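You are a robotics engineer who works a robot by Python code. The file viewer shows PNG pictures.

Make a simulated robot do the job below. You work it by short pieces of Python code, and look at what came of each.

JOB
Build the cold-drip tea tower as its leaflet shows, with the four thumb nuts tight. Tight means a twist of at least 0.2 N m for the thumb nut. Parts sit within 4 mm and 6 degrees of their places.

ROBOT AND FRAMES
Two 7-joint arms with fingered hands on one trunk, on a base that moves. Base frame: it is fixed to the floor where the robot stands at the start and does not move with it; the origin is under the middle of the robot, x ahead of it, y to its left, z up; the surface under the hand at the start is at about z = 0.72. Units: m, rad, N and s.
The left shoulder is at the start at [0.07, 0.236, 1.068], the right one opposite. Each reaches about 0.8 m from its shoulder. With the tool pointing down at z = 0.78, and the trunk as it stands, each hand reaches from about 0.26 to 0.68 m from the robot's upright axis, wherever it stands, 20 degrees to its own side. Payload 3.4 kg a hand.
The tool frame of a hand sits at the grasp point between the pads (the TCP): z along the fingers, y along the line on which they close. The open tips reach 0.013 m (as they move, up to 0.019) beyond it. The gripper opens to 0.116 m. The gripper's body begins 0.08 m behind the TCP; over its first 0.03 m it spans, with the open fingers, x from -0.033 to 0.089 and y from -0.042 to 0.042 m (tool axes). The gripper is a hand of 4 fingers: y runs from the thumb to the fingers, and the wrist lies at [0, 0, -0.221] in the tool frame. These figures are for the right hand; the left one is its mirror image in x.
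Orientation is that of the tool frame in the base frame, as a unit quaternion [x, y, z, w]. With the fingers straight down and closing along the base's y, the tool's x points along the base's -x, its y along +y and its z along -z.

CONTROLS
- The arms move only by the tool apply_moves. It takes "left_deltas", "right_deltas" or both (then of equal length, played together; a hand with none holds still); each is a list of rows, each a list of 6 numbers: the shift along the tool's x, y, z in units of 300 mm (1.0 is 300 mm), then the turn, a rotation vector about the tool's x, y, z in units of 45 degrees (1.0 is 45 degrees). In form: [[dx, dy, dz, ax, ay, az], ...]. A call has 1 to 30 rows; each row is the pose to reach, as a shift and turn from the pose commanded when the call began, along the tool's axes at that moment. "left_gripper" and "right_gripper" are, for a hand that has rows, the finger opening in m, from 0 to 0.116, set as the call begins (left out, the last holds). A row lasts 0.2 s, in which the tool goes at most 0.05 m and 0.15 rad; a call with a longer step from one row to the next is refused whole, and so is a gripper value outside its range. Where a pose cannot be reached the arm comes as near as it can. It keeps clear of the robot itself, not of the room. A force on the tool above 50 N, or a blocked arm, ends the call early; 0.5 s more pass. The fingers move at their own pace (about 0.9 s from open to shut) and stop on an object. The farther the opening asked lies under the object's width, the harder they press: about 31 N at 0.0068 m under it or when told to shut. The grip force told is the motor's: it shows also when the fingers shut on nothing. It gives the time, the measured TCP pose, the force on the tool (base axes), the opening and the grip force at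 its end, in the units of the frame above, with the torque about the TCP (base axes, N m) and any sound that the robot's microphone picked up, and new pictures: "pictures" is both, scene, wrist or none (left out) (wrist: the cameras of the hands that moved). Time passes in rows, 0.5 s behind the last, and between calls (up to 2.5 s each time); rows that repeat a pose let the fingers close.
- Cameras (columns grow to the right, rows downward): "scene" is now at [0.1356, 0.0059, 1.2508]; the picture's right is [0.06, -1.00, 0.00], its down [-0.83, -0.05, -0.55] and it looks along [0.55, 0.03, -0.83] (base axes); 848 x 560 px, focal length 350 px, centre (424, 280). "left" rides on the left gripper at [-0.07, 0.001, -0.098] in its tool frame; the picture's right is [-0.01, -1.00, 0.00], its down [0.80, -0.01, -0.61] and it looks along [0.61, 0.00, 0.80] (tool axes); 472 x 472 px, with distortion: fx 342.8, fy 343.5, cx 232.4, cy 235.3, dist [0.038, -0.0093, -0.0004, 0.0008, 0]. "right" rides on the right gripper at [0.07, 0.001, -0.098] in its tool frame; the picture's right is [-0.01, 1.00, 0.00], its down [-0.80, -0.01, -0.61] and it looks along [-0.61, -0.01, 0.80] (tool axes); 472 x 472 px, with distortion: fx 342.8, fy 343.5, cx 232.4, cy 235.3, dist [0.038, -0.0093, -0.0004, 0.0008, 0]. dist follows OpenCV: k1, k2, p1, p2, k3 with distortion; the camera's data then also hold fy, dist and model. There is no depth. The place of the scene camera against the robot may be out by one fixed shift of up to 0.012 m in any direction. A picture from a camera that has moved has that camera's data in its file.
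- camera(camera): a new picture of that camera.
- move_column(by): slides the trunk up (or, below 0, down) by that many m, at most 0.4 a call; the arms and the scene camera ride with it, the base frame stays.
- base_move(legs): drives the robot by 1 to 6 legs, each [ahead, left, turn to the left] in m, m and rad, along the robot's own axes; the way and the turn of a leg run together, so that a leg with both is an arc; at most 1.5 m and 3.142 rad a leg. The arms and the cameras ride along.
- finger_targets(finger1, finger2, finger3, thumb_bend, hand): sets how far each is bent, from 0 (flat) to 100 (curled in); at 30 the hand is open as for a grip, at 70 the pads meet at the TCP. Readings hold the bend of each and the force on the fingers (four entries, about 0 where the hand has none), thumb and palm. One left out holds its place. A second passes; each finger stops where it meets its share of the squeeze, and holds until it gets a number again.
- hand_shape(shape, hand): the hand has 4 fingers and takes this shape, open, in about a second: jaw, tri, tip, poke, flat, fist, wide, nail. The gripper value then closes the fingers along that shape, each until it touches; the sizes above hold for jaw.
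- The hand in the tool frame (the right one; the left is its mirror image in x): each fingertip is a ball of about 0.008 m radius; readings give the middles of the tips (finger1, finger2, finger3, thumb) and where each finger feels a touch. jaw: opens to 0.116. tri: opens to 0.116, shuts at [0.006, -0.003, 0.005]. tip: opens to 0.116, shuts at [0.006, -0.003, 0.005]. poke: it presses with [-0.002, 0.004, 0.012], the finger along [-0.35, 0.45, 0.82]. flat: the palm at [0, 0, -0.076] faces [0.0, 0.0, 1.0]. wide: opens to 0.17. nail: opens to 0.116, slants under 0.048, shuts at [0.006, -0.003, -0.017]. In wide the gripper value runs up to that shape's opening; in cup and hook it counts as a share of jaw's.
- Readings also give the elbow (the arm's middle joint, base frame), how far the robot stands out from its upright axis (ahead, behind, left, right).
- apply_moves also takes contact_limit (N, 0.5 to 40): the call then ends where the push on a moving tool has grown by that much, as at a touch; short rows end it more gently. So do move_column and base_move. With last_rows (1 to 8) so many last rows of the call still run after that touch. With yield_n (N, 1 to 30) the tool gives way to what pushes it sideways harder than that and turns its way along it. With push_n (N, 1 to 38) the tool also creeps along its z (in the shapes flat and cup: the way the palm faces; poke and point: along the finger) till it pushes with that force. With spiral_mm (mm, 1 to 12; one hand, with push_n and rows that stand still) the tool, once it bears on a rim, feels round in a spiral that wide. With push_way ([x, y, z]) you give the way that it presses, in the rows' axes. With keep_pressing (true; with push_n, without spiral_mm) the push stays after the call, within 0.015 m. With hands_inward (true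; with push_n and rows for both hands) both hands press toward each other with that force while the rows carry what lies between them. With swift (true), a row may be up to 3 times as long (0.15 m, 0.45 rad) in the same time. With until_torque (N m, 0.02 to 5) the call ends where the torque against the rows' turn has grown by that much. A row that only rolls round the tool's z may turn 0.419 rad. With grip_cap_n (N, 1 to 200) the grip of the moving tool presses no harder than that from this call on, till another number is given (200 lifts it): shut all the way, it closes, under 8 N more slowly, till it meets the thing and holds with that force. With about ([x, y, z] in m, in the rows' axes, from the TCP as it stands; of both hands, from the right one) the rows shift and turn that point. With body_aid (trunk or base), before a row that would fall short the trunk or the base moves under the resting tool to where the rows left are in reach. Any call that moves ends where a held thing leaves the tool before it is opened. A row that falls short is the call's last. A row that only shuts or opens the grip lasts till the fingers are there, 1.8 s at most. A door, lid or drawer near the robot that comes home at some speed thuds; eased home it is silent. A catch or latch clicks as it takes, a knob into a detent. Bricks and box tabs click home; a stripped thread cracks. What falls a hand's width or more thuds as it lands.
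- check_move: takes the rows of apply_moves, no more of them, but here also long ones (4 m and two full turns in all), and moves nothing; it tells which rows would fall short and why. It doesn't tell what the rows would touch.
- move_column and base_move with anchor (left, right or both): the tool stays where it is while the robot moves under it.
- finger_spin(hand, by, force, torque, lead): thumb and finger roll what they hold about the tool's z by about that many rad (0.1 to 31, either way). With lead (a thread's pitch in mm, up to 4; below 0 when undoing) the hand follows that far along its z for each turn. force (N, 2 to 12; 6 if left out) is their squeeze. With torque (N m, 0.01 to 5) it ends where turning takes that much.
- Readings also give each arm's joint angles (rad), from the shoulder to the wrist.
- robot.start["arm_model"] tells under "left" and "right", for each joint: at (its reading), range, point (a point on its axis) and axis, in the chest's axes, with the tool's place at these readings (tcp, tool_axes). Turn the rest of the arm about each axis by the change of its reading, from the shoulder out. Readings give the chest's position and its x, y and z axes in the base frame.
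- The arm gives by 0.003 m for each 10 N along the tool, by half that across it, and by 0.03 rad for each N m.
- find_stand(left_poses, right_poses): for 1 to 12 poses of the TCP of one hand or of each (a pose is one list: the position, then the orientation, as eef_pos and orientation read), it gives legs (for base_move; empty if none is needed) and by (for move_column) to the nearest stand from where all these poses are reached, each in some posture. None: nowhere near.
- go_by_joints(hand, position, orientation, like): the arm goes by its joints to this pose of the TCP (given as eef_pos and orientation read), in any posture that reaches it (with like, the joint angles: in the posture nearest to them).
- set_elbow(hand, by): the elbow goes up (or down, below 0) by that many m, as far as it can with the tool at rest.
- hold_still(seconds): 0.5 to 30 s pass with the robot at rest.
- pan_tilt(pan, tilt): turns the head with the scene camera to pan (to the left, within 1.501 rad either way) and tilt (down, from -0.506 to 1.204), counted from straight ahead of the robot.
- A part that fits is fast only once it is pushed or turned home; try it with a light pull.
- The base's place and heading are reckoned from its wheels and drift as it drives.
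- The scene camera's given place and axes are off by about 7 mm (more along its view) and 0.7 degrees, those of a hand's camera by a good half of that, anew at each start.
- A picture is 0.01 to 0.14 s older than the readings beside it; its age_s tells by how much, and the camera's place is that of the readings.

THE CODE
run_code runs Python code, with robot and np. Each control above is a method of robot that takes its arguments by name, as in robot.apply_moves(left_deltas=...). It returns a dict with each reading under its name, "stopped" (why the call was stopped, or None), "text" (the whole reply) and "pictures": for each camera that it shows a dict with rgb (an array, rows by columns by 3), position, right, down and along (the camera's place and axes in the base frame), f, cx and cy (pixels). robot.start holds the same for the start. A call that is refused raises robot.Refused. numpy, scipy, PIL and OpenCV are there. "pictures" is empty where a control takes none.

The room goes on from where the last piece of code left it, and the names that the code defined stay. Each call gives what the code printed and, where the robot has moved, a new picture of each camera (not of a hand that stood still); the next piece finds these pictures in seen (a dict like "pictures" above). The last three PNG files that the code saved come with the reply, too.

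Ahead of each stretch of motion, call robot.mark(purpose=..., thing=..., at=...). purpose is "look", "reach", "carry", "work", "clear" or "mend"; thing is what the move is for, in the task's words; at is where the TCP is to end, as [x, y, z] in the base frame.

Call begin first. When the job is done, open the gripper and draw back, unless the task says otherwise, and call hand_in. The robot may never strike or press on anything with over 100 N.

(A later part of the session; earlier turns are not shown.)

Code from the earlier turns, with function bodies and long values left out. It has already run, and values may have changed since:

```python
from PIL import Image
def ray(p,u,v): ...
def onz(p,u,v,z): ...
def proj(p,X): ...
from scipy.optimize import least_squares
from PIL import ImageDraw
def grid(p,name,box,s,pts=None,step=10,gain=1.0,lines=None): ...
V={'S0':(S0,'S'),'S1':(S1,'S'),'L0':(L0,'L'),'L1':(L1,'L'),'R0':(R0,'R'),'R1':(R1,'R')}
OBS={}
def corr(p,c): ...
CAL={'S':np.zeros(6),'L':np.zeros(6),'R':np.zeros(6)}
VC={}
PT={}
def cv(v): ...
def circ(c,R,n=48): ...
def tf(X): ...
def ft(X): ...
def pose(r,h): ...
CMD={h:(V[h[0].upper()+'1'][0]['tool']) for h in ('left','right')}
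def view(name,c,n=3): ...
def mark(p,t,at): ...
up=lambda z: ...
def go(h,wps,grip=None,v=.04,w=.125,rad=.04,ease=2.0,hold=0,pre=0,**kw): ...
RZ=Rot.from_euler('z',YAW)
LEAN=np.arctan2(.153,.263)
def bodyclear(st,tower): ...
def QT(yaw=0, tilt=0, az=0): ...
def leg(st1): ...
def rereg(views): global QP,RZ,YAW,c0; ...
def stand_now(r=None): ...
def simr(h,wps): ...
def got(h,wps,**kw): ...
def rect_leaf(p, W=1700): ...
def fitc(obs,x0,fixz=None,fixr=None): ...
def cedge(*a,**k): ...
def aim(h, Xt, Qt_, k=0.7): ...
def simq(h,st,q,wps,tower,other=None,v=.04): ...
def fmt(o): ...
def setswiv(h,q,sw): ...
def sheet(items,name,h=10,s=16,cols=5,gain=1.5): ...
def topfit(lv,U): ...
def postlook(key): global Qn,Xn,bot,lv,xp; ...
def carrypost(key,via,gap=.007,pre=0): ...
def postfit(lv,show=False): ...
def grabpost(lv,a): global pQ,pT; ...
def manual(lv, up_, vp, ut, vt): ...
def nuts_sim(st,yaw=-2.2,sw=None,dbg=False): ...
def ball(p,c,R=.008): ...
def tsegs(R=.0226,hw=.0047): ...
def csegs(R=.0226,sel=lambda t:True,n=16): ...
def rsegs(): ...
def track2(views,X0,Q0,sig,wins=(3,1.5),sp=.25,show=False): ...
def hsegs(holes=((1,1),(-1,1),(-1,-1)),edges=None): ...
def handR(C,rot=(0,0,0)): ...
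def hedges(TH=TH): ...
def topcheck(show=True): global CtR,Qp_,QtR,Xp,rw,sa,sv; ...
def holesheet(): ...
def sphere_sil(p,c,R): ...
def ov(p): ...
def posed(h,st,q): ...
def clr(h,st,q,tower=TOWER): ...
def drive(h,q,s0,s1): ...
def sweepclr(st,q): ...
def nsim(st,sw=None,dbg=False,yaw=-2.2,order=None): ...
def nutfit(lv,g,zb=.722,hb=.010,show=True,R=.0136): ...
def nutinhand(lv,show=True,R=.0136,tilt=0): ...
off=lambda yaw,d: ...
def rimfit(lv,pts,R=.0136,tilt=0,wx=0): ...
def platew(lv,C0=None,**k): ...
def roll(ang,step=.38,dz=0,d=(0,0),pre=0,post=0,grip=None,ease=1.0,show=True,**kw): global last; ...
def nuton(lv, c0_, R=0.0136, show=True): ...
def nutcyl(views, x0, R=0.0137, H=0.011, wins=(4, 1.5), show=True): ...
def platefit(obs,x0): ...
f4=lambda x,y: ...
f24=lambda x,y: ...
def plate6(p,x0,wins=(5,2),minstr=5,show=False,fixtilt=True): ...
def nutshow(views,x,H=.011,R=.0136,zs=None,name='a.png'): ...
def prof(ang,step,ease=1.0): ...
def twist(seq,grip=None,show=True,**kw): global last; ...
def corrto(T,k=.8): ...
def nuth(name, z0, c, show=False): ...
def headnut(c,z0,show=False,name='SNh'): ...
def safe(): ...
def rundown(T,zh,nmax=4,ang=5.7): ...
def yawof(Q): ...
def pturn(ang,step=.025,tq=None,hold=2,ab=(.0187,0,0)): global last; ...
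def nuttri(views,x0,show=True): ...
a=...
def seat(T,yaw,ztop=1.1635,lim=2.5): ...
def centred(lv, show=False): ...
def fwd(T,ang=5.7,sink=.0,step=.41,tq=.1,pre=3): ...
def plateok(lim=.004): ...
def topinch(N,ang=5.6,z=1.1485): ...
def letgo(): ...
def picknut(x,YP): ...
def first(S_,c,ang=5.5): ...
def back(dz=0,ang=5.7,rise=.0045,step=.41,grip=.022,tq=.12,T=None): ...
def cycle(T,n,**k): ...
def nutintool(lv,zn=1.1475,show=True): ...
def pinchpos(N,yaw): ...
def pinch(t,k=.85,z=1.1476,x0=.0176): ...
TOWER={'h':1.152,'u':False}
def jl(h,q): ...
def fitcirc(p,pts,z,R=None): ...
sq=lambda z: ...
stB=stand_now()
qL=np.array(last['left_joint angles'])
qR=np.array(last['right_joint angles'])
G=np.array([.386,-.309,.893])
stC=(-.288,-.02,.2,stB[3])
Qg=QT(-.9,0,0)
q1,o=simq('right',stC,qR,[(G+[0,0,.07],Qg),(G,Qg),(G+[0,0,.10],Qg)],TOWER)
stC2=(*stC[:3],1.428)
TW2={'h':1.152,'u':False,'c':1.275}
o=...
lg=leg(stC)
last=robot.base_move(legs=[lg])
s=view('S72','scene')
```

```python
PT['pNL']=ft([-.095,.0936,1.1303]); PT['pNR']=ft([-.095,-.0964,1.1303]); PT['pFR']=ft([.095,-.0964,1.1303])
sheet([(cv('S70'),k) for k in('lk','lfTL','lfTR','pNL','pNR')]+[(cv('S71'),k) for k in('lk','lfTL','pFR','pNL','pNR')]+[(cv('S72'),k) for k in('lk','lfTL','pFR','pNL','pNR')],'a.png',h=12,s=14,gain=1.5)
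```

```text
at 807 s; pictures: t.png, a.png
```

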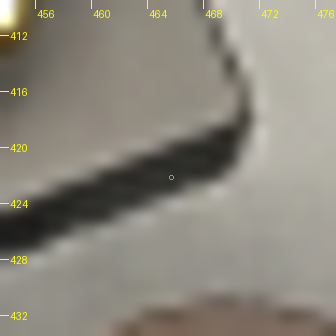

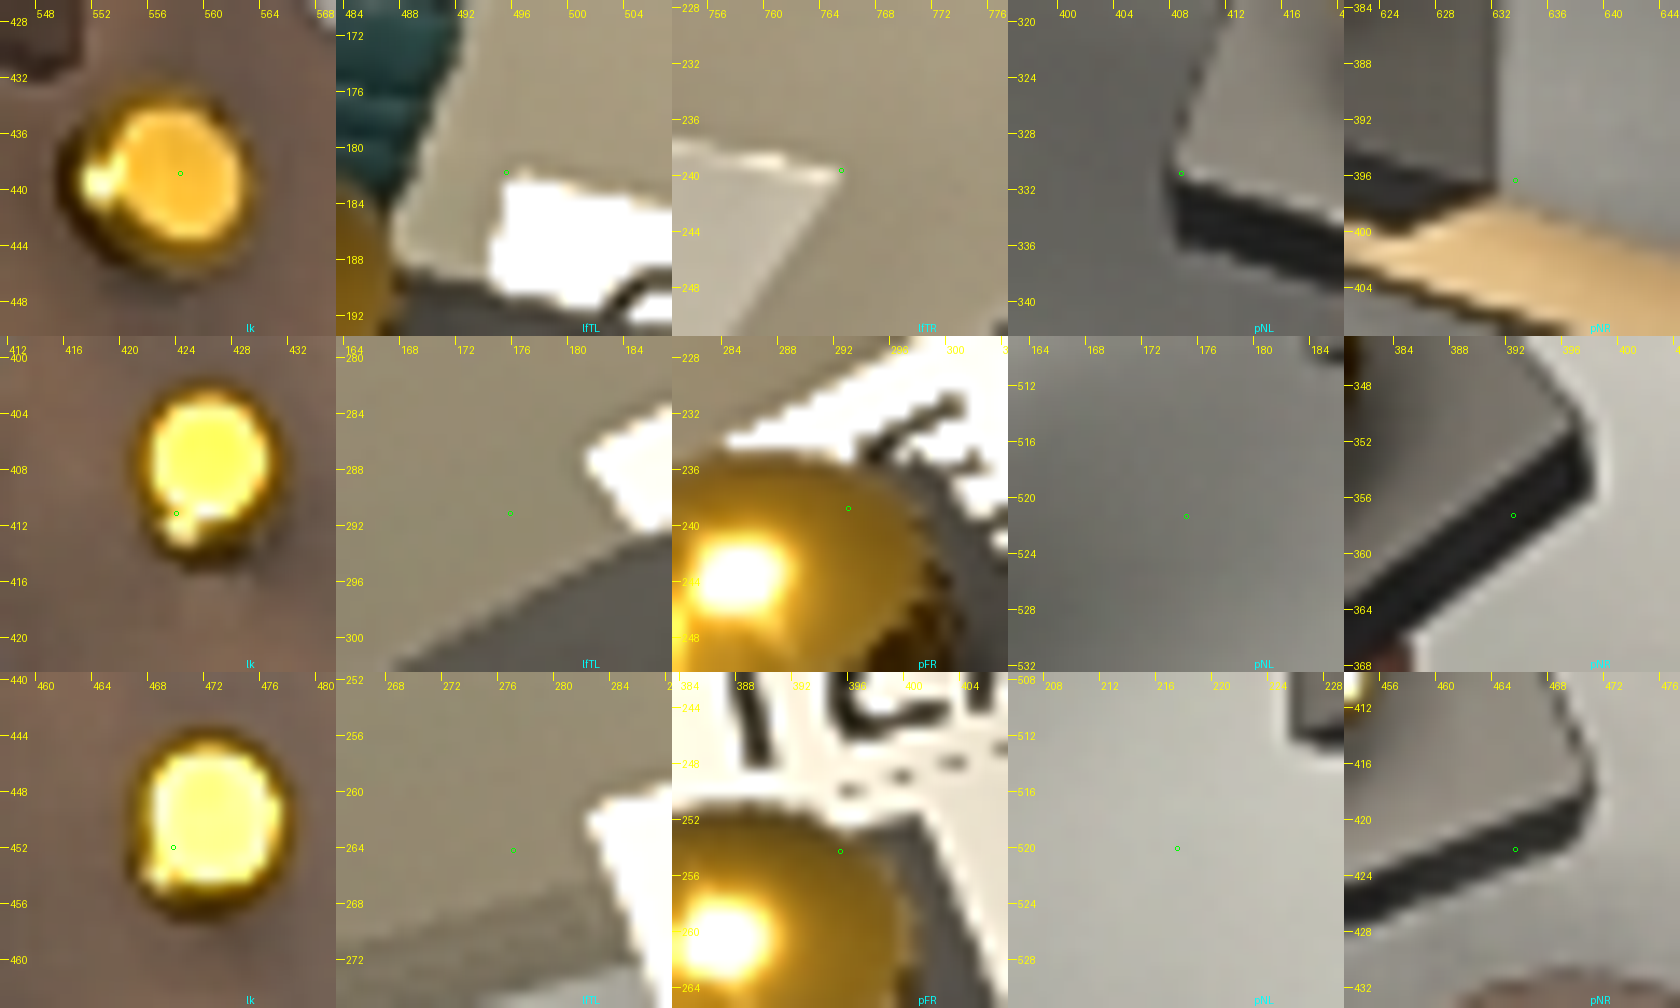

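```python
o71={'lk':(426.3,407.3),'lfTL':(181.0,286.9),'pNR':(397.3,350.7),'pNL':(184.3,508.3),'glb':(351.0,190.6)}
o72={'lk':(472.5,449.8),'lfTL':(282.1,261.6),'pNR':(471.3,417.7),'pNL':(225.7,511.0),'pFR':(401.0,251.5)}
def resv(x):
    p=corr(V['S71'][0],CAL['S']+x); return np.concatenate([proj(p,PT[k])[0]-uv for k,uv in o71.items()]+[x[:3]/.02,x[3:]/.004])
s=least_squares(resv,np.zeros(6),x_scale=1e-3); print(s.x.round(4),s.fun.round(1))
VCp=s.x.copy(); VC['S71']=VCp; VC['S72']=VCp
for k,uv in o72.items(): OBS[('S72',k)]=np.array(uv)
rereg(['S72','L72','R72'])
print(plate6(cv('S72'),[0,-.001,1.13,0],wins=(5,2)), stand_now())
l=cv('L72')
grid(l,'a.png',(110,30,360,420),3.2,step=20,gain=1.5,lines=[proj(l,np.array([ft([a*.095,b*.095-.0014,z]) for a,b in((1,1),(1,-1),(-1,-1),(-1,1),(1,1))])) for z in(1.131,.93)]+[proj(l,np.array([ft([0,0,z]) for z in(.74,1.131)])),proj(l,circ(ft([0,0,.93]),.037)),proj(l,circ(ft([0,-.0014,1.131]),.0226))])
print(tf(CMD['right'][0]),yawof(CMD['right'][1]),last['right_joint angles'])
```

```text
[-0.0033  0.0056 -0.0042 -0.     -0.0016 -0.0021] [-0.1  0.  -0.1  0.1 -0.2 -0.5  0.3  0.4 -0.1  0.  -0.2  0.3 -0.2 -0.  -0.4 -0.5]
drift [-0.0028  0.0001 -0.0056] res [ 0.   0.2  0.2 -0.1 -0.4 -0.2  0.2  0.2  0.1  0. ]
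plate6 [-0.0008 -0.0016  1.1313  0.0017] [18, 20, 22, 15] 15
[-0.0008 -0.0016  1.1313  0.0017] (np.float64(-0.2854204894401516), np.float64(-0.01989045537428257), np.float64(0.20394107361738822), 1.2447)
[ 0.3661 -0.1106  1.0655] 0.30978141801909687 [0.668, 0.279, -0.241, 1.752, 0.309, -1.689, -1.37]
at 807 s; pictures: a.png
```

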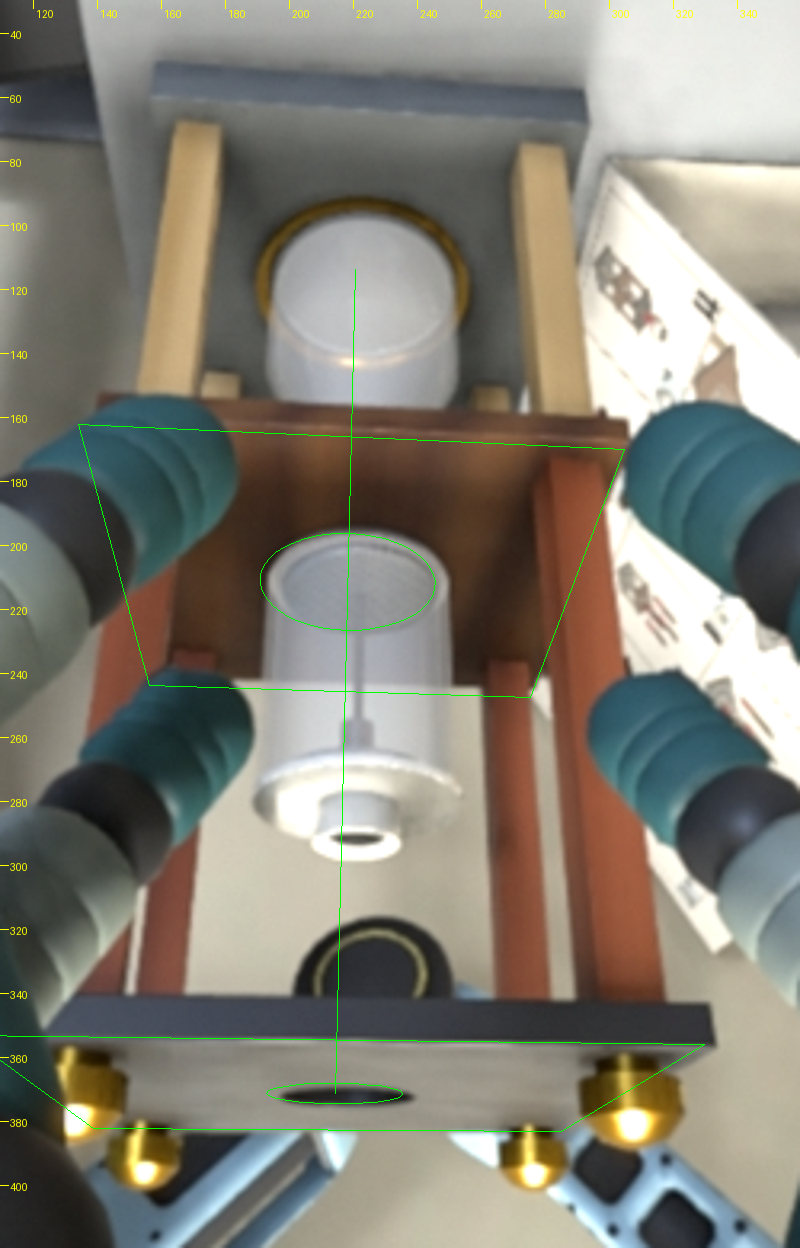

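```python
G=np.array([.3855,-.3095,.893]); Qg=QT(-.9,0,0)
wps=[(np.array([.385,-.25,1.005]),QT(-.55,.17,-.1)),(G+[0,0,.07],Qg)]
simr('right',wps)
mark('reach','glass globe',ft(G))
r=got('right',wps,grip=.085,v=.035,rad=.05)
rv_=view('R73','right'); s=view('S73','scene')
grid(rv_,'a.png',(0,0,472,472),2.4,step=20,gain=1.5,lines=[proj(rv_,circ(ft([.3855,-.3095,.898]),.032)),sphere_sil(rv_,[.3855,-.3095,.833],.0565)])
```

```text
sim err 0.000 jl 0.11 sw -1.45 E [ 0.08 -0.28  1.14] q [ 1.04  0.34  0.05  0.74  0.12 -1.81 -0.76] {'wallF': 0.048, 'wallR': 0.045}
right t 810.0 tab [ 0.3855 -0.3109  0.9626] lean [-0.003  0.003] yaw -0.895 F [-0.1, -0.8, -0.3] T [0.01, -0.03, 0.01] gap 0.0847 ff [0.0, 0.0, 0.1, 0.0, 0.1, 0.0]
   q [1.052, 0.353, 0.03, 0.724, 0.152, -1.803, -0.757] elbow(tab) [ 0.085 -0.283  1.141] chest [0.0888, 0.0252, 1.2447]
at 810 s; pictures: scene, right, a.png
```

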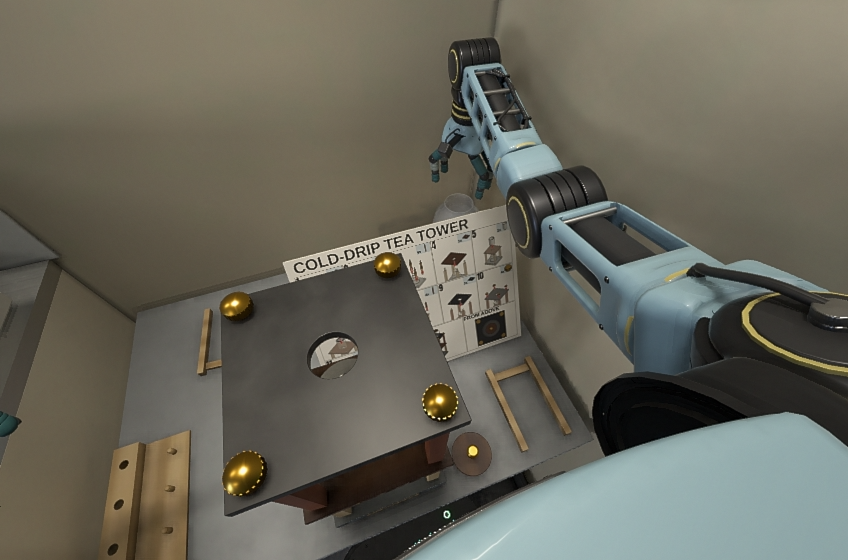

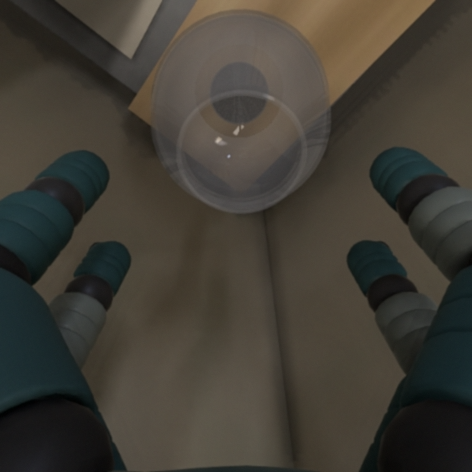

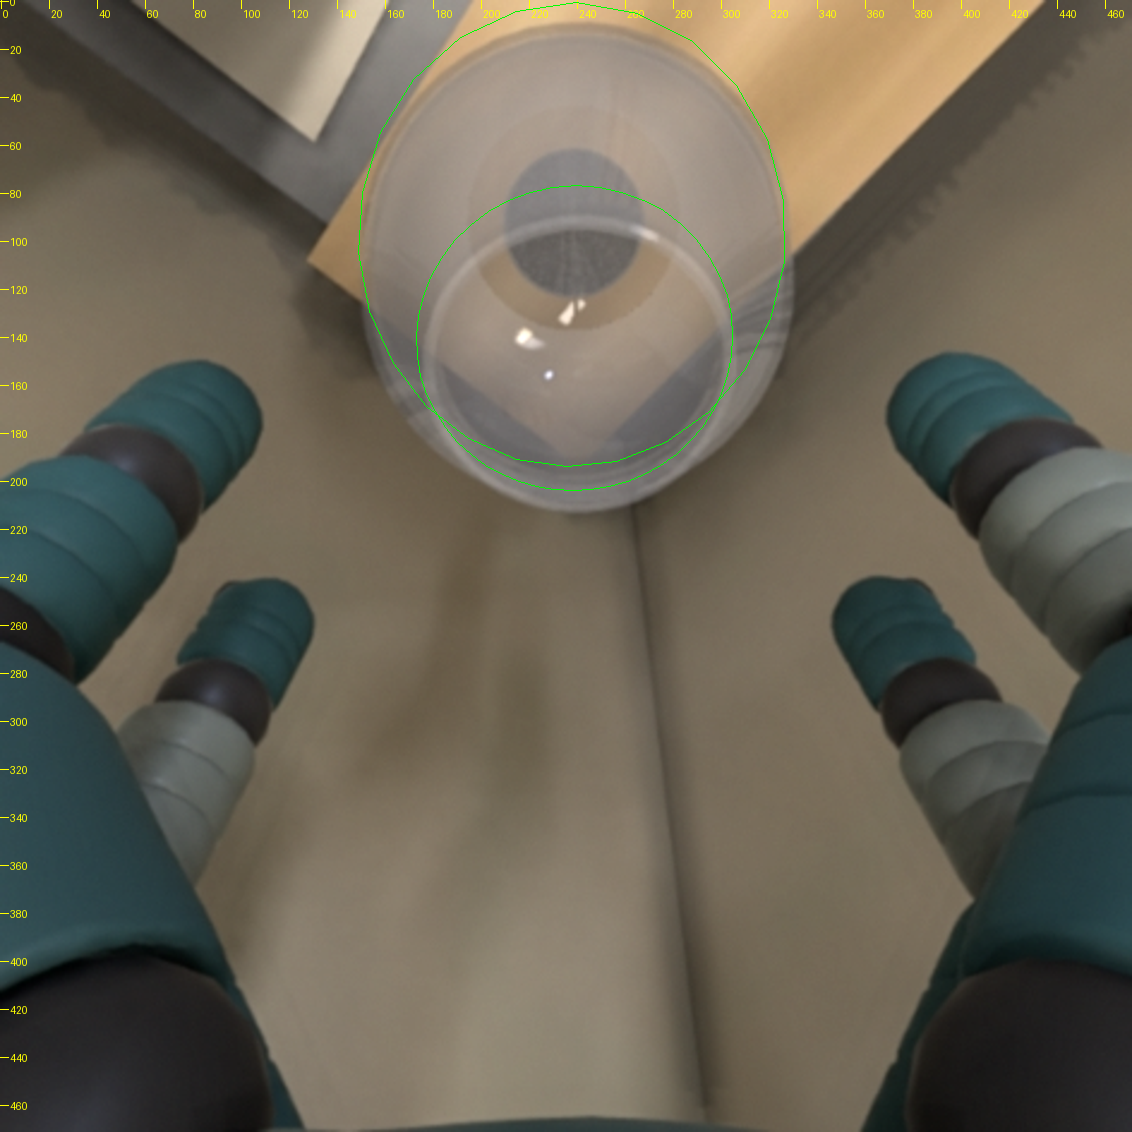

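```python
p=view('R73','right',n=8); VC['S73']=VCp
def enh(p,name,box,s,lo=None,hi=None,pts=None,lines=None,step=10):
    a=p['rgb'].astype(float); x0,y0,x1,y1=box; c=a[max(y0,0):y1,max(x0,0):x1]
    lo=np.percentile(c,1) if lo is None else lo; hi=np.percentile(c,99.3) if hi is None else hi
    q=dict(p); q['rgb']=np.clip((a-lo)/(hi-lo)*255,0,255).astype(np.uint8); grid(q,name,box,s,step=step,pts=pts,lines=lines)
enh(p,'a.png',(140,0,340,220),6)
s=view('S73','scene',n=8)
enh(s,'b.png',(425,180,490,230),16,step=5,lo=60,hi=170)
enh(cv('S71'),'c.png',(320,170,385,220),16,step=5,lo=60,hi=170)
```

```text
at 810 s; pictures: a.png, b.png, c.png
```

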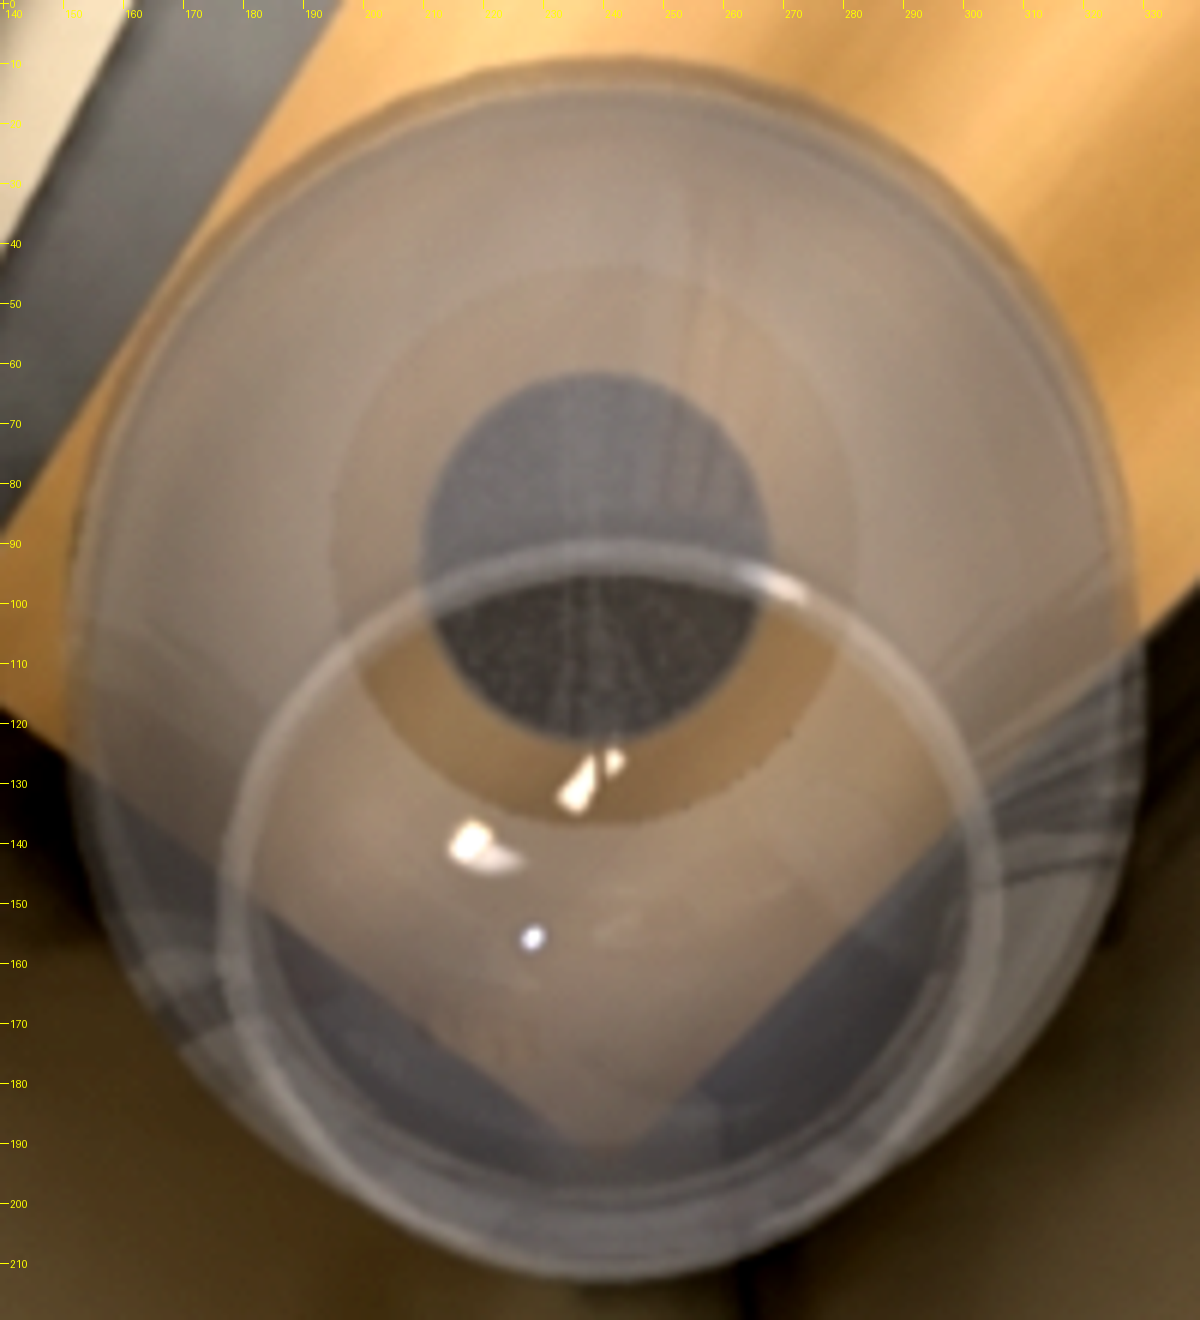

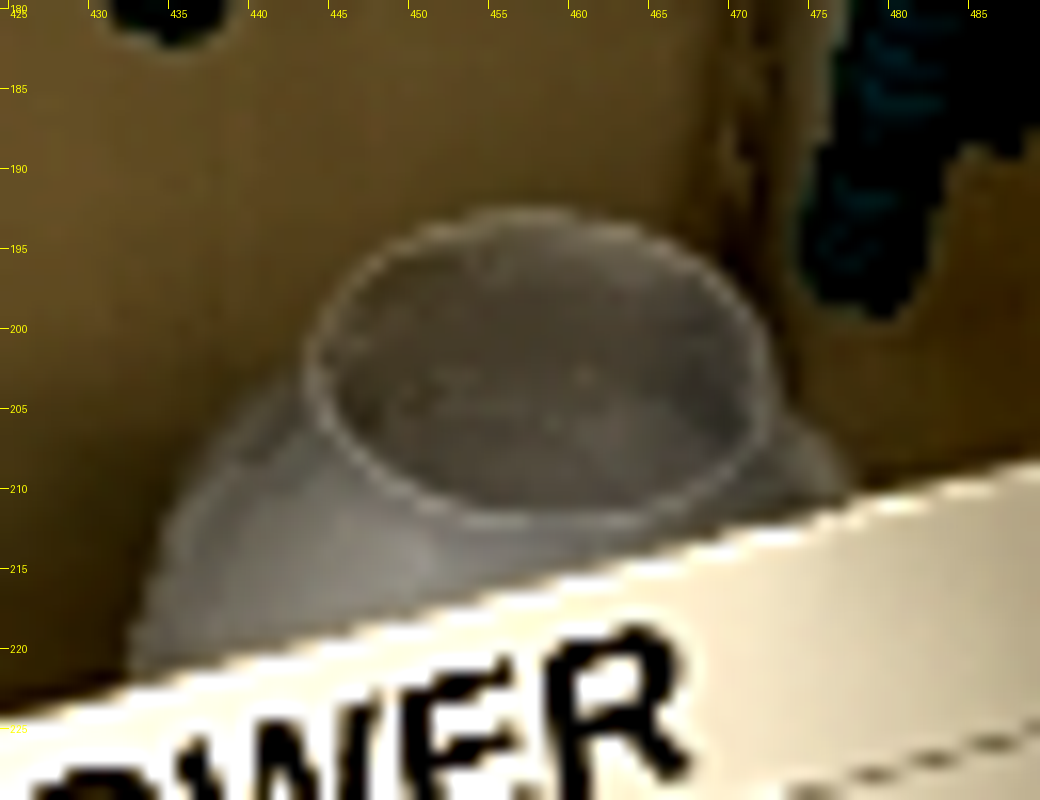

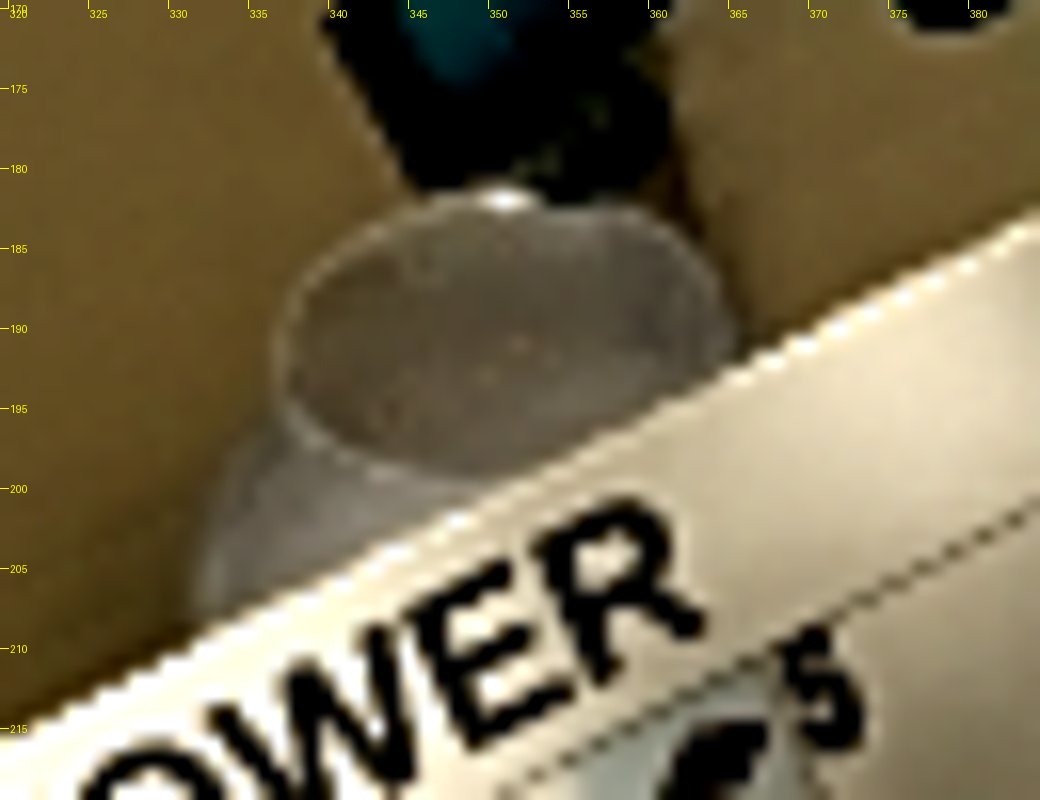

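```python
p=cv('R73'); s=cv('S73')
f=lambda X,Y:(X/6+139.5,Y/6-.5)
rim=[f(*x) for x in[(217,930),(1003,915),(610,537),(605,1283),(240,800),(330,660),(450,577),(760,565),(900,665),(980,790),(985,1030),(920,1130),(770,1240),(440,1243),(310,1150),(240,1040)]]
hole=[f(*x) for x in[(330,545),(860,535),(600,265),(590,826),(365,690),(460,790),(720,788),(825,670),(400,355),(790,350)]]
for z in(.776,.781): print('hole',z,fitcirc(p,hole,z))
for z in(.89,.895,.90): print('rim',z,fitcirc(p,rim,z))
g=lambda X,Y:(X/16+424.5,Y/16+179.5)
srim=[g(*x) for x in[(310,365),(535,212),(770,385),(540,520),(380,257),(690,262),(380,480),(700,485)]]
for z in(.89,.895,.90): print('srim',z,fitcirc(s,srim,z))
print(tf(p['position']),tf(p['tool'][0]))
```

```text
hole 0.776 (array([ 0.3912, -0.3144,  0.0344]), array([-0.2,  0.3, -0.2,  0.1,  0.1,  0.2, -0.1, -0.4, -0. ,  0.3]))
hole 0.781 (array([ 0.3903, -0.3135,  0.0338]), array([-0.1,  0.3, -0.2,  0.1,  0.1,  0.2, -0.1, -0.4, -0. ,  0.3]))
rim 0.89 (array([-83.0065,  97.7714, 128.7473]), array([ -1.3,   0. , -32. ,  36.4, -12.6, -23.7, -29.6, -29.5, -21.4, -11. ,  10.8,  20.7,  32.1,  31.2,  20.6,   9.2]))
rim 0.895 (array([-93.6101, 110.3184, 145.1725]), array([ -1.3,  -0. , -31. ,  35.4, -12.3, -23. , -28.7, -28.6, -20.8, -10.7,  10.5,  20.1,  31.2,  30.3,  20. ,   8.9]))
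rim 0.9 (array([-83.9334,  98.9181, 130.217 ]), array([ -1.2,   0. , -30.1,  34.3, -11.9, -22.3, -27.8, -27.7, -20.2, -10.4,  10.2,  19.5,  30.2,  29.4,  19.4,   8.6]))
srim 0.89 (array([ 0.3948, -0.3137,  0.0324]), array([ 0. ,  0.7,  0.4, -0.8, -0.7, -0.4,  0.8, -0. ]))
srim 0.895 (array([ 0.3897, -0.3111,  0.0321]), array([ 0. ,  0.7,  0.4, -0.7, -0.7, -0.4,  0.8, -0. ]))
srim 0.9 (array([ 0.3846, -0.3085,  0.0318]), array([ 0. ,  0.7,  0.4, -0.7, -0.7, -0.4,  0.8, -0. ]))
[ 0.3414 -0.2582  1.0579] [ 0.3861 -0.3115  0.9618]
at 810 s; pictures: none, as the robot has not moved
```

```python
def fitcirc(p,pts,z,R=None):
    P=np.array([tf(onz(p,u,v,z))[:2] for u,v in pts])
    s=least_squares(lambda x:np.linalg.norm(P-x[:2],axis=1)-(R or x[2]),[*P.mean(0),.03]); return s.x.round(4),(s.fun*1e3).round(1)
for z in(.885,.89,.895,.90): print('rim',z,fitcirc(p,rim,z))
sil=[f(*x) for x in[(600,55),(400,103),(260,195),(150,340),(90,500),(63,700),(75,830),(115,950),(180,1050),(250,1125),(320,1180),(900,1165),(1000,1090),(1080,980),(1130,860),(1147,700),(1130,500),(1080,340),(980,190),(820,92)]]
import matplotlib; matplotlib.use('Agg'); import matplotlib.pyplot as plt
ax0=np.array([.3908,-.3139])
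fig,a=plt.subplots(figsize=(8,11))
def rz(pv,u,v,ax):
    o,d=ray(pv,u,v); t=np.linspace(.05,1,2000); P=np.array([tf(o+d*x) for x in t[[0,-1]]]); P=P[0]+np.linspace(0,1,2000)[:,None]*(P[1]-P[0]); return np.linalg.norm(P[:,:2]-ax,axis=1),P[:,2]
for u,v in sil: a.plot(*rz(p,u,v,ax0),'b',lw=.6)
ssil=[g(*x) for x in[(130,660),(150,560),(190,470),(240,405),(295,372),(790,410),(830,445),(855,490)]]
for u,v in ssil: a.plot(*rz(s,u,v,np.array([.3905,-.3115])),'r',lw=.6)
a.set_xlim(0,.08); a.set_ylim(.77,.91); a.set_aspect('equal'); a.grid(); fig.savefig('a.png',dpi=100)
```

```text
rim 0.885 (array([ 0.3937, -0.3175,  0.0349]), array([ 0.2,  0.1,  0.3,  0.4, -0.1, -0.2, -0.1,  0.1, -0.4, -0.2,  0.6, -0.1, -0.5, -0.2, -0.1,  0.2]))
rim 0.89 (array([ 0.3922, -0.3158,  0.0339]), array([ 0.2,  0.1,  0.3,  0.4, -0.1, -0.2, -0.1,  0.1, -0.4, -0.2,  0.6, -0.1, -0.5, -0.2, -0.1,  0.2]))
rim 0.895 (array([ 0.3907, -0.3141,  0.0329]), array([ 0.2,  0.1,  0.3,  0.4, -0.1, -0.2, -0.1,  0.1, -0.4, -0.2,  0.6, -0.1, -0.5, -0.2, -0.1,  0.2]))
rim 0.9 (array([ 0.3892, -0.3123,  0.0319]), array([ 0.2,  0.1,  0.3,  0.4, -0.1, -0.2, -0.1,  0.1, -0.4, -0.2,  0.5, -0.1, -0.5, -0.2, -0.1,  0.2]))
Traceback (most recent call last):
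  File "code310", line 6, in <module>
    import matplotlib; matplotlib.use('Agg'); import matplotlib.pyplot as plt
    ^^^^^^^^^^^^^^^^^
ModuleNotFoundError: No module named 'matplotlib'
at 810 s; pictures: none, as the robot has not moved
```

```python
ax0=np.array([.3908,-.3141])
def rz(pv,u,v,ax):
    o,d=ray(pv,u,v); P=np.array([tf(o+d*x) for x in(.05,1.)]); P=P[0]+np.linspace(0,1,1000)[:,None]*(P[1]-P[0]); return np.linalg.norm(P[:,:2]-ax,axis=1),P[:,2]
def rzplot(sets,name,z0=.72,z1=.91,S=6000,extra=()):
    im=Image.new('RGB',(int(.09*S),int((z1-z0)*S)),'white'); d=ImageDraw.Draw(im)
    for r_ in np.arange(0,.09,.01): d.line([r_*S,0,r_*S,im.size[1]],fill=(220,220,220)); d.text((r_*S+2,2),'%d'%round(r_*1e3),fill=0)
    for z in np.arange(np.ceil(z0*100)/100,z1,.01): d.line([0,(z1-z)*S,im.size[0],(z1-z)*S],fill=(220,220,220)); d.text((2,(z1-z)*S),'%.2f'%z,fill=0)
    for col,L in sets:
        for r_,z in L: d.line([(a*S,(z1-b)*S) for a,b in zip(r_,z) if a<.1],fill=col)
    for (r_,z,R) in extra: d.ellipse([(r_-R)*S,(z1-z-R)*S,(r_+R)*S,(z1-z+R)*S],outline=(0,160,0))
    im.save(name)
ssil=[g(*x) for x in[(130,660),(150,560),(190,470),(240,405),(295,372),(790,410),(830,445),(855,490)]]
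rzplot([('blue',[rz(p,u,v,ax0) for u,v in sil]),('red',[rz(s,u,v,np.array([.3897,-.3111])) for u,v in ssil])],'a.png',extra=[(.041,.886,.008),(.033,.895,.001),(.0344,.776,.001)])
# the leaflet's own drawing of the globe, from the sharpest stored look
best=[]
for k in V:
    q=cv(k); X=ft([.111+.088*np.sin(LEAN),-.017,.722+.088*np.cos(LEAN)]); d=X-q['position']
    if d@q['along']<=0: continue
    u,v=proj(q,X)[0]; H,W=q['rgb'].shape[:2]; n=RZ.apply([-np.cos(LEAN),0,np.sin(LEAN)])
    if 10<u<W-10 and 10<v<H-10: best.append((abs(d@n)/np.linalg.norm(d)**3,k))
best.sort(reverse=True); print(best[:16])
M=Image.new('RGB',(4*450,3*330))
for i,(w_,k) in enumerate(best[:12]):
    im=Image.fromarray(rect_leaf(cv(k))).crop((40,820,700,1200)).resize((450,330)); ImageDraw.Draw(im).text((3,3),k,fill=(255,0,0)); M.paste(im,((i%4)*450,(i//4)*330))
M.save('b.png')
```

```text
[(np.float64(10.59824668633129), 'L48'), (np.float64(8.599377077805071), 'LP'), (np.float64(8.44163407895662), 'LRl3'), (np.float64(8.0121156293559), 'LRl4'), (np.float64(7.178663537174672), 'L25'), (np.float64(7.178101942062943), 'L19'), (np.float64(6.613524771009854), 'L13'), (np.float64(6.597541945903086), 'L12'), (np.float64(6.2910478531330964), 'L11'), (np.float64(6.236663008152671), 'L10'), (np.float64(6.127536781976541), 'LC'), (np.float64(6.006471673562783), 'L32'), (np.float64(5.960159946503664), 'L31'), (np.float64(5.471765758334605), 'L9'), (np.float64(5.4186026227789945), 'L14'), (np.float64(5.245454603113894), 'L39')]
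at 810 s; pictures: a.png, b.png
```

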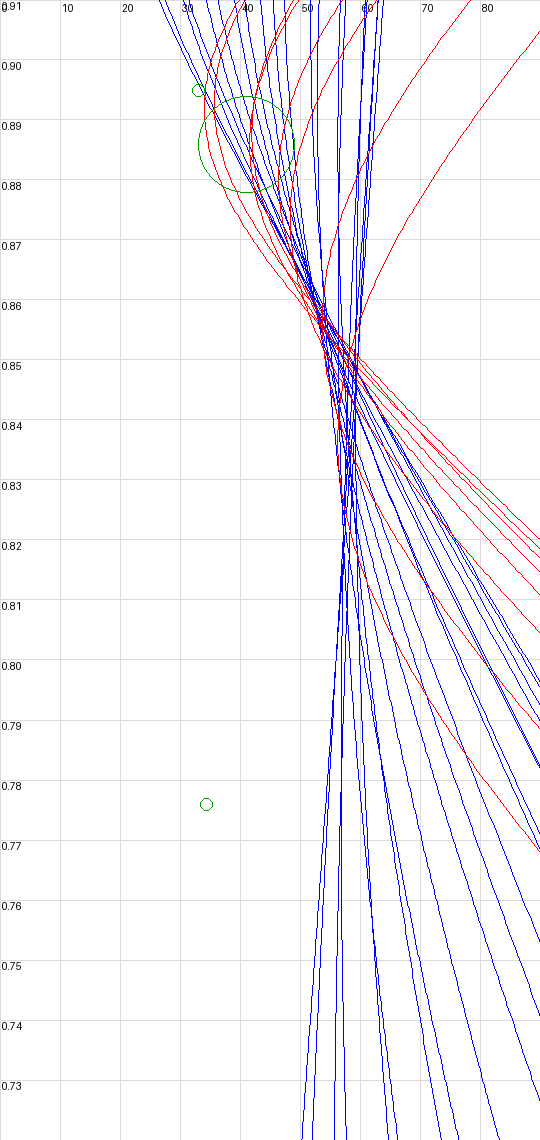

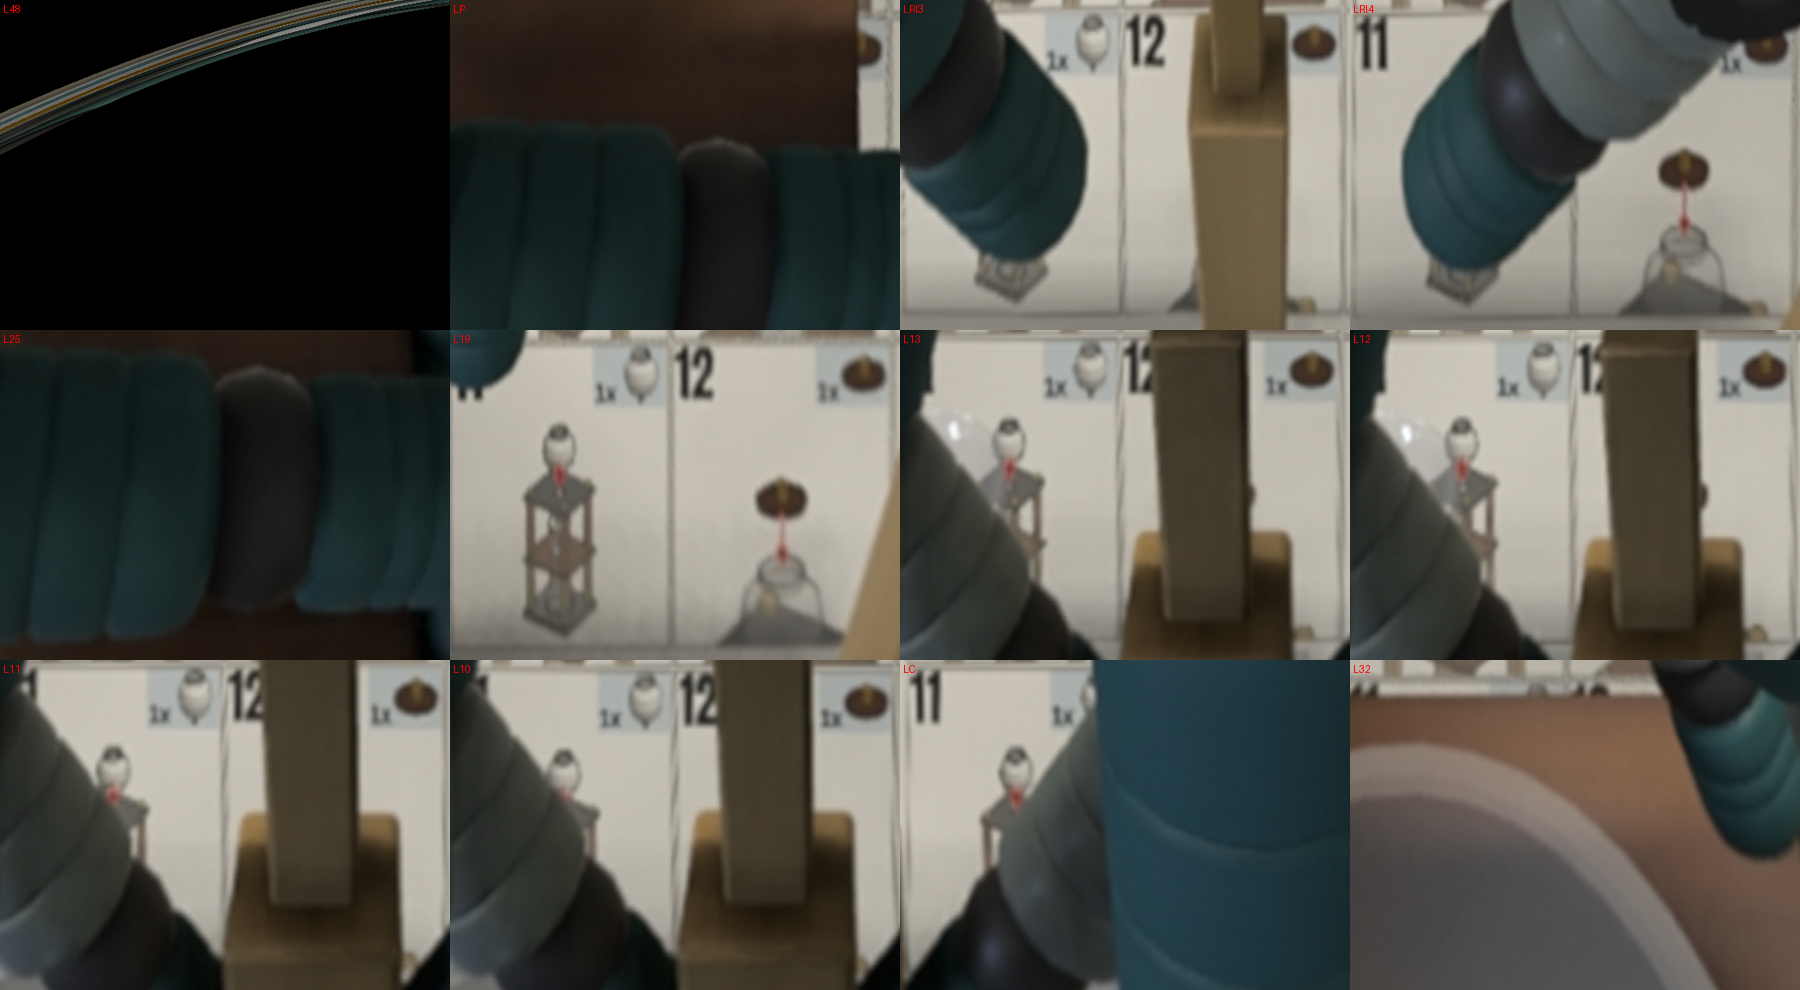

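```python
G=np.array([.3908,-.3141,.893]); Qg=QT(-.9,0,0)
print(last['right_fingertips'])
Xt,Qt=aim('right',G,Qg,k=.5)
mark('reach','glass globe',ft(G))
r=go('right',[(Xt+up(.04),Qt),(Xt,Qt)],v=.016,ease=1.5,rad=.015)
p=view('R74','right',n=6); X,Q=p['tool']; print('tool',tf(X))
enh(p,'a.png',(60,20,420,380),3.2,step=20,lines=[proj(p,circ(ft([.3908,-.3141,.895]),.033)),proj(p,circ(ft([.3908,-.3141,.776]),.0344))])
```

```text
[[0.0196, 0.0504, 0.0052], [-0.0185, 0.0503, 0.004], [-0.0188, -0.0502, 0.0051], [0.0182, -0.0501, 0.0055]]
right t 812.3 tab [ 0.3919 -0.3144  0.8929] lean [-0.003 -0.001] yaw -0.904 F [1.1, 0.0, -0.5] T [0.0, -0.01, 0.03] gap 0.0847 ff [0.0, 0.1, 0.0, 0.0, 0.0, 0.1]
   q [1.122, 0.337, 0.009, 0.375, 0.134, -1.52, -0.778] elbow(tab) [ 0.093 -0.278  1.157] chest [0.0888, 0.0253, 1.2447]
tool [ 0.3918 -0.3147  0.8929]
at 812 s; pictures: scene, right, a.png
```

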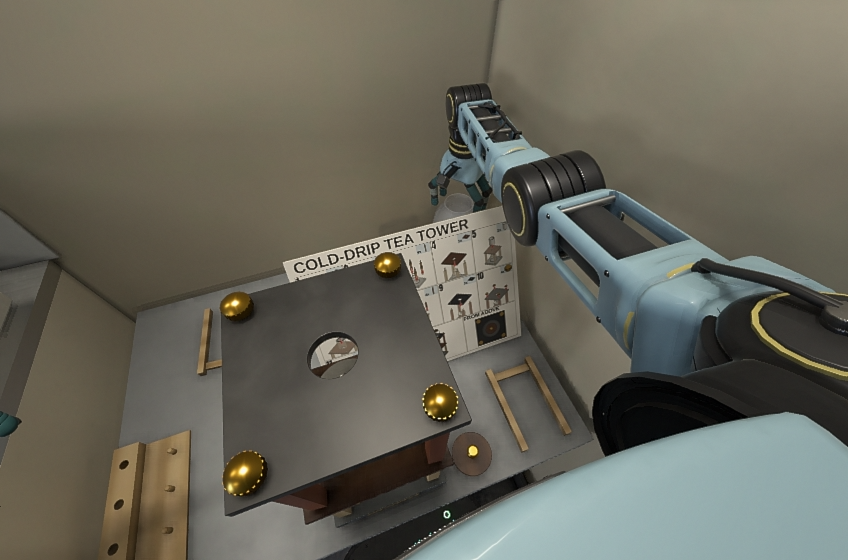

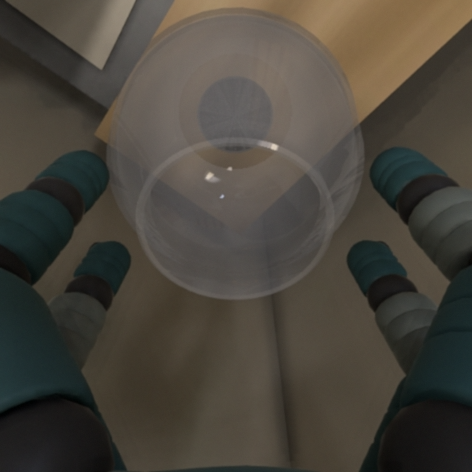

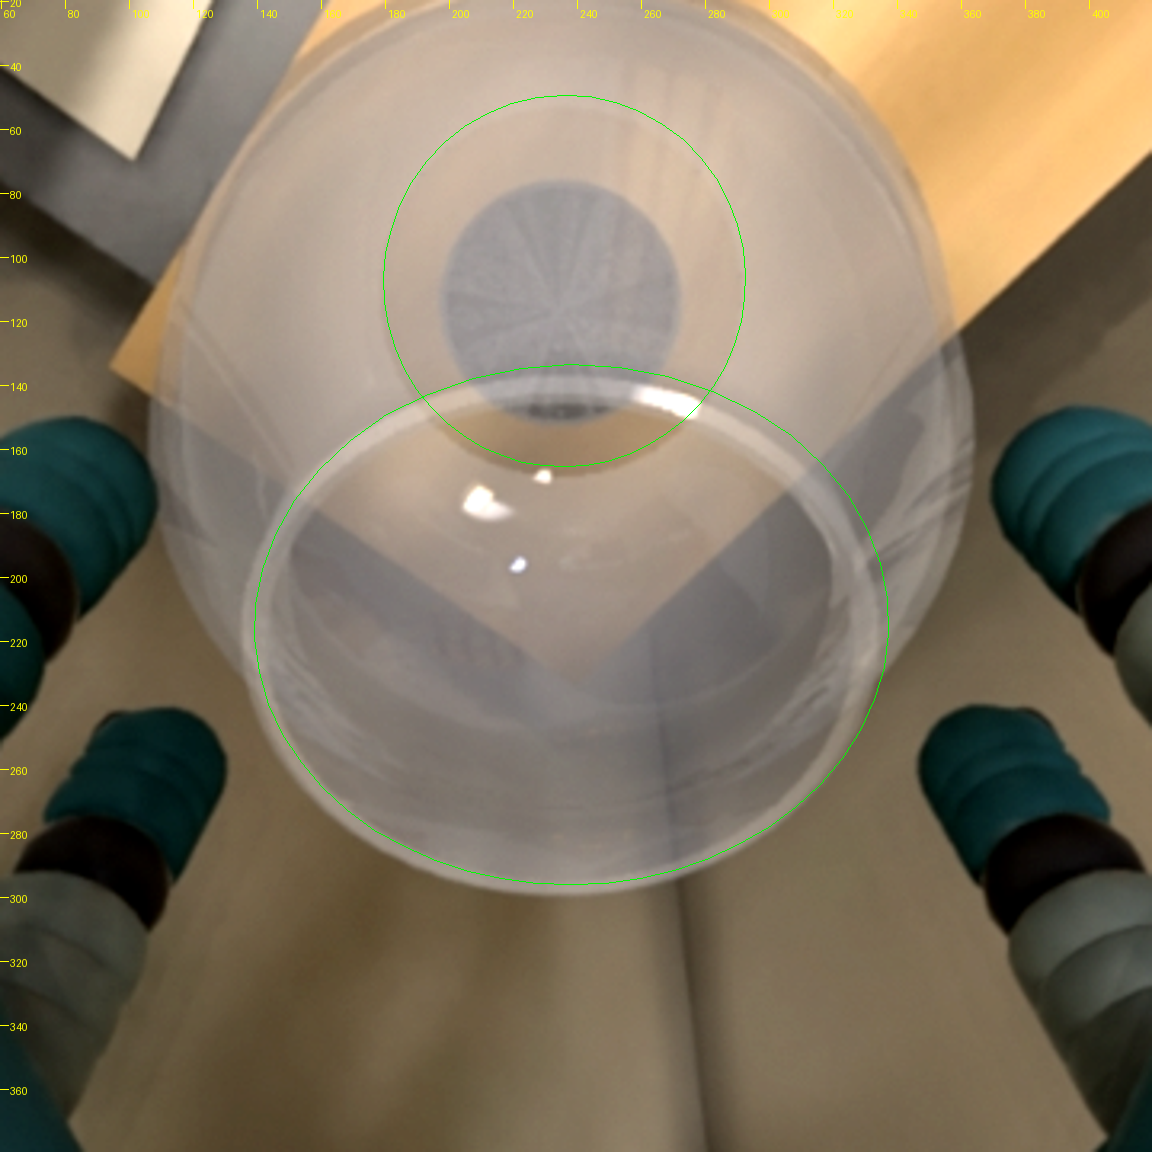

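```python
p=cv('R74'); p3=cv('R73')
def ringpts(p,c,R,wins=(5,2),sg=-1,n=32):
    for w in wins:
        pts=cedge(p,c,R,w,sg,n=n); x,_=fitcirc(p,pts,c[2]); c=ft([x[0],x[1],c[2]]); R=x[2]
    return pts,x
e4,x4=ringpts(p,ft([.3908,-.3152,.8965]),.033,wins=(3,2)); e3,x3=ringpts(p3,ft([.3903,-.3136,.8965]),.0326,wins=(2,1.5))
print(x4,x3)
x=fitc([(p,e4),(p3,e3)],[*ft([.3908,-.3145,.896]),.033])
X,Q=p['tool']; print('in tool',Q.inv().apply(x[:3]-X).round(4))
for z in(.895,.897,.899):
    xx,_=fitcirc(p,e4,z); print(z,xx,'tool',Q.inv().apply(ft([xx[0],xx[1],z])-X).round(4),fitcirc(p3,e3,z)[0])
enh(p,'a.png',(100,100,380,320),4.5,step=20,pts=e4)
```

```text
[ 0.39   -0.315   0.0329] [ 0.3901 -0.3135  0.0327]
circle [ 0.3888 -0.3127  0.8998] R 0.0319 rms 0.37 66
in tool [ 0.0034 -0.0012 -0.0069]
0.895 [ 0.3907 -0.3159  0.0334] tool [-0.0003 -0.0017 -0.0021] [ 0.3906 -0.314   0.033 ]
0.897 [ 0.3898 -0.3147  0.0327] tool [ 0.0012 -0.0016 -0.0041] [ 0.39   -0.3133  0.0326]
0.899 [ 0.3889 -0.3135  0.032 ] tool [ 0.0027 -0.0016 -0.0061] [ 0.3893 -0.3127  0.0321]
at 812 s; pictures: a.png
```

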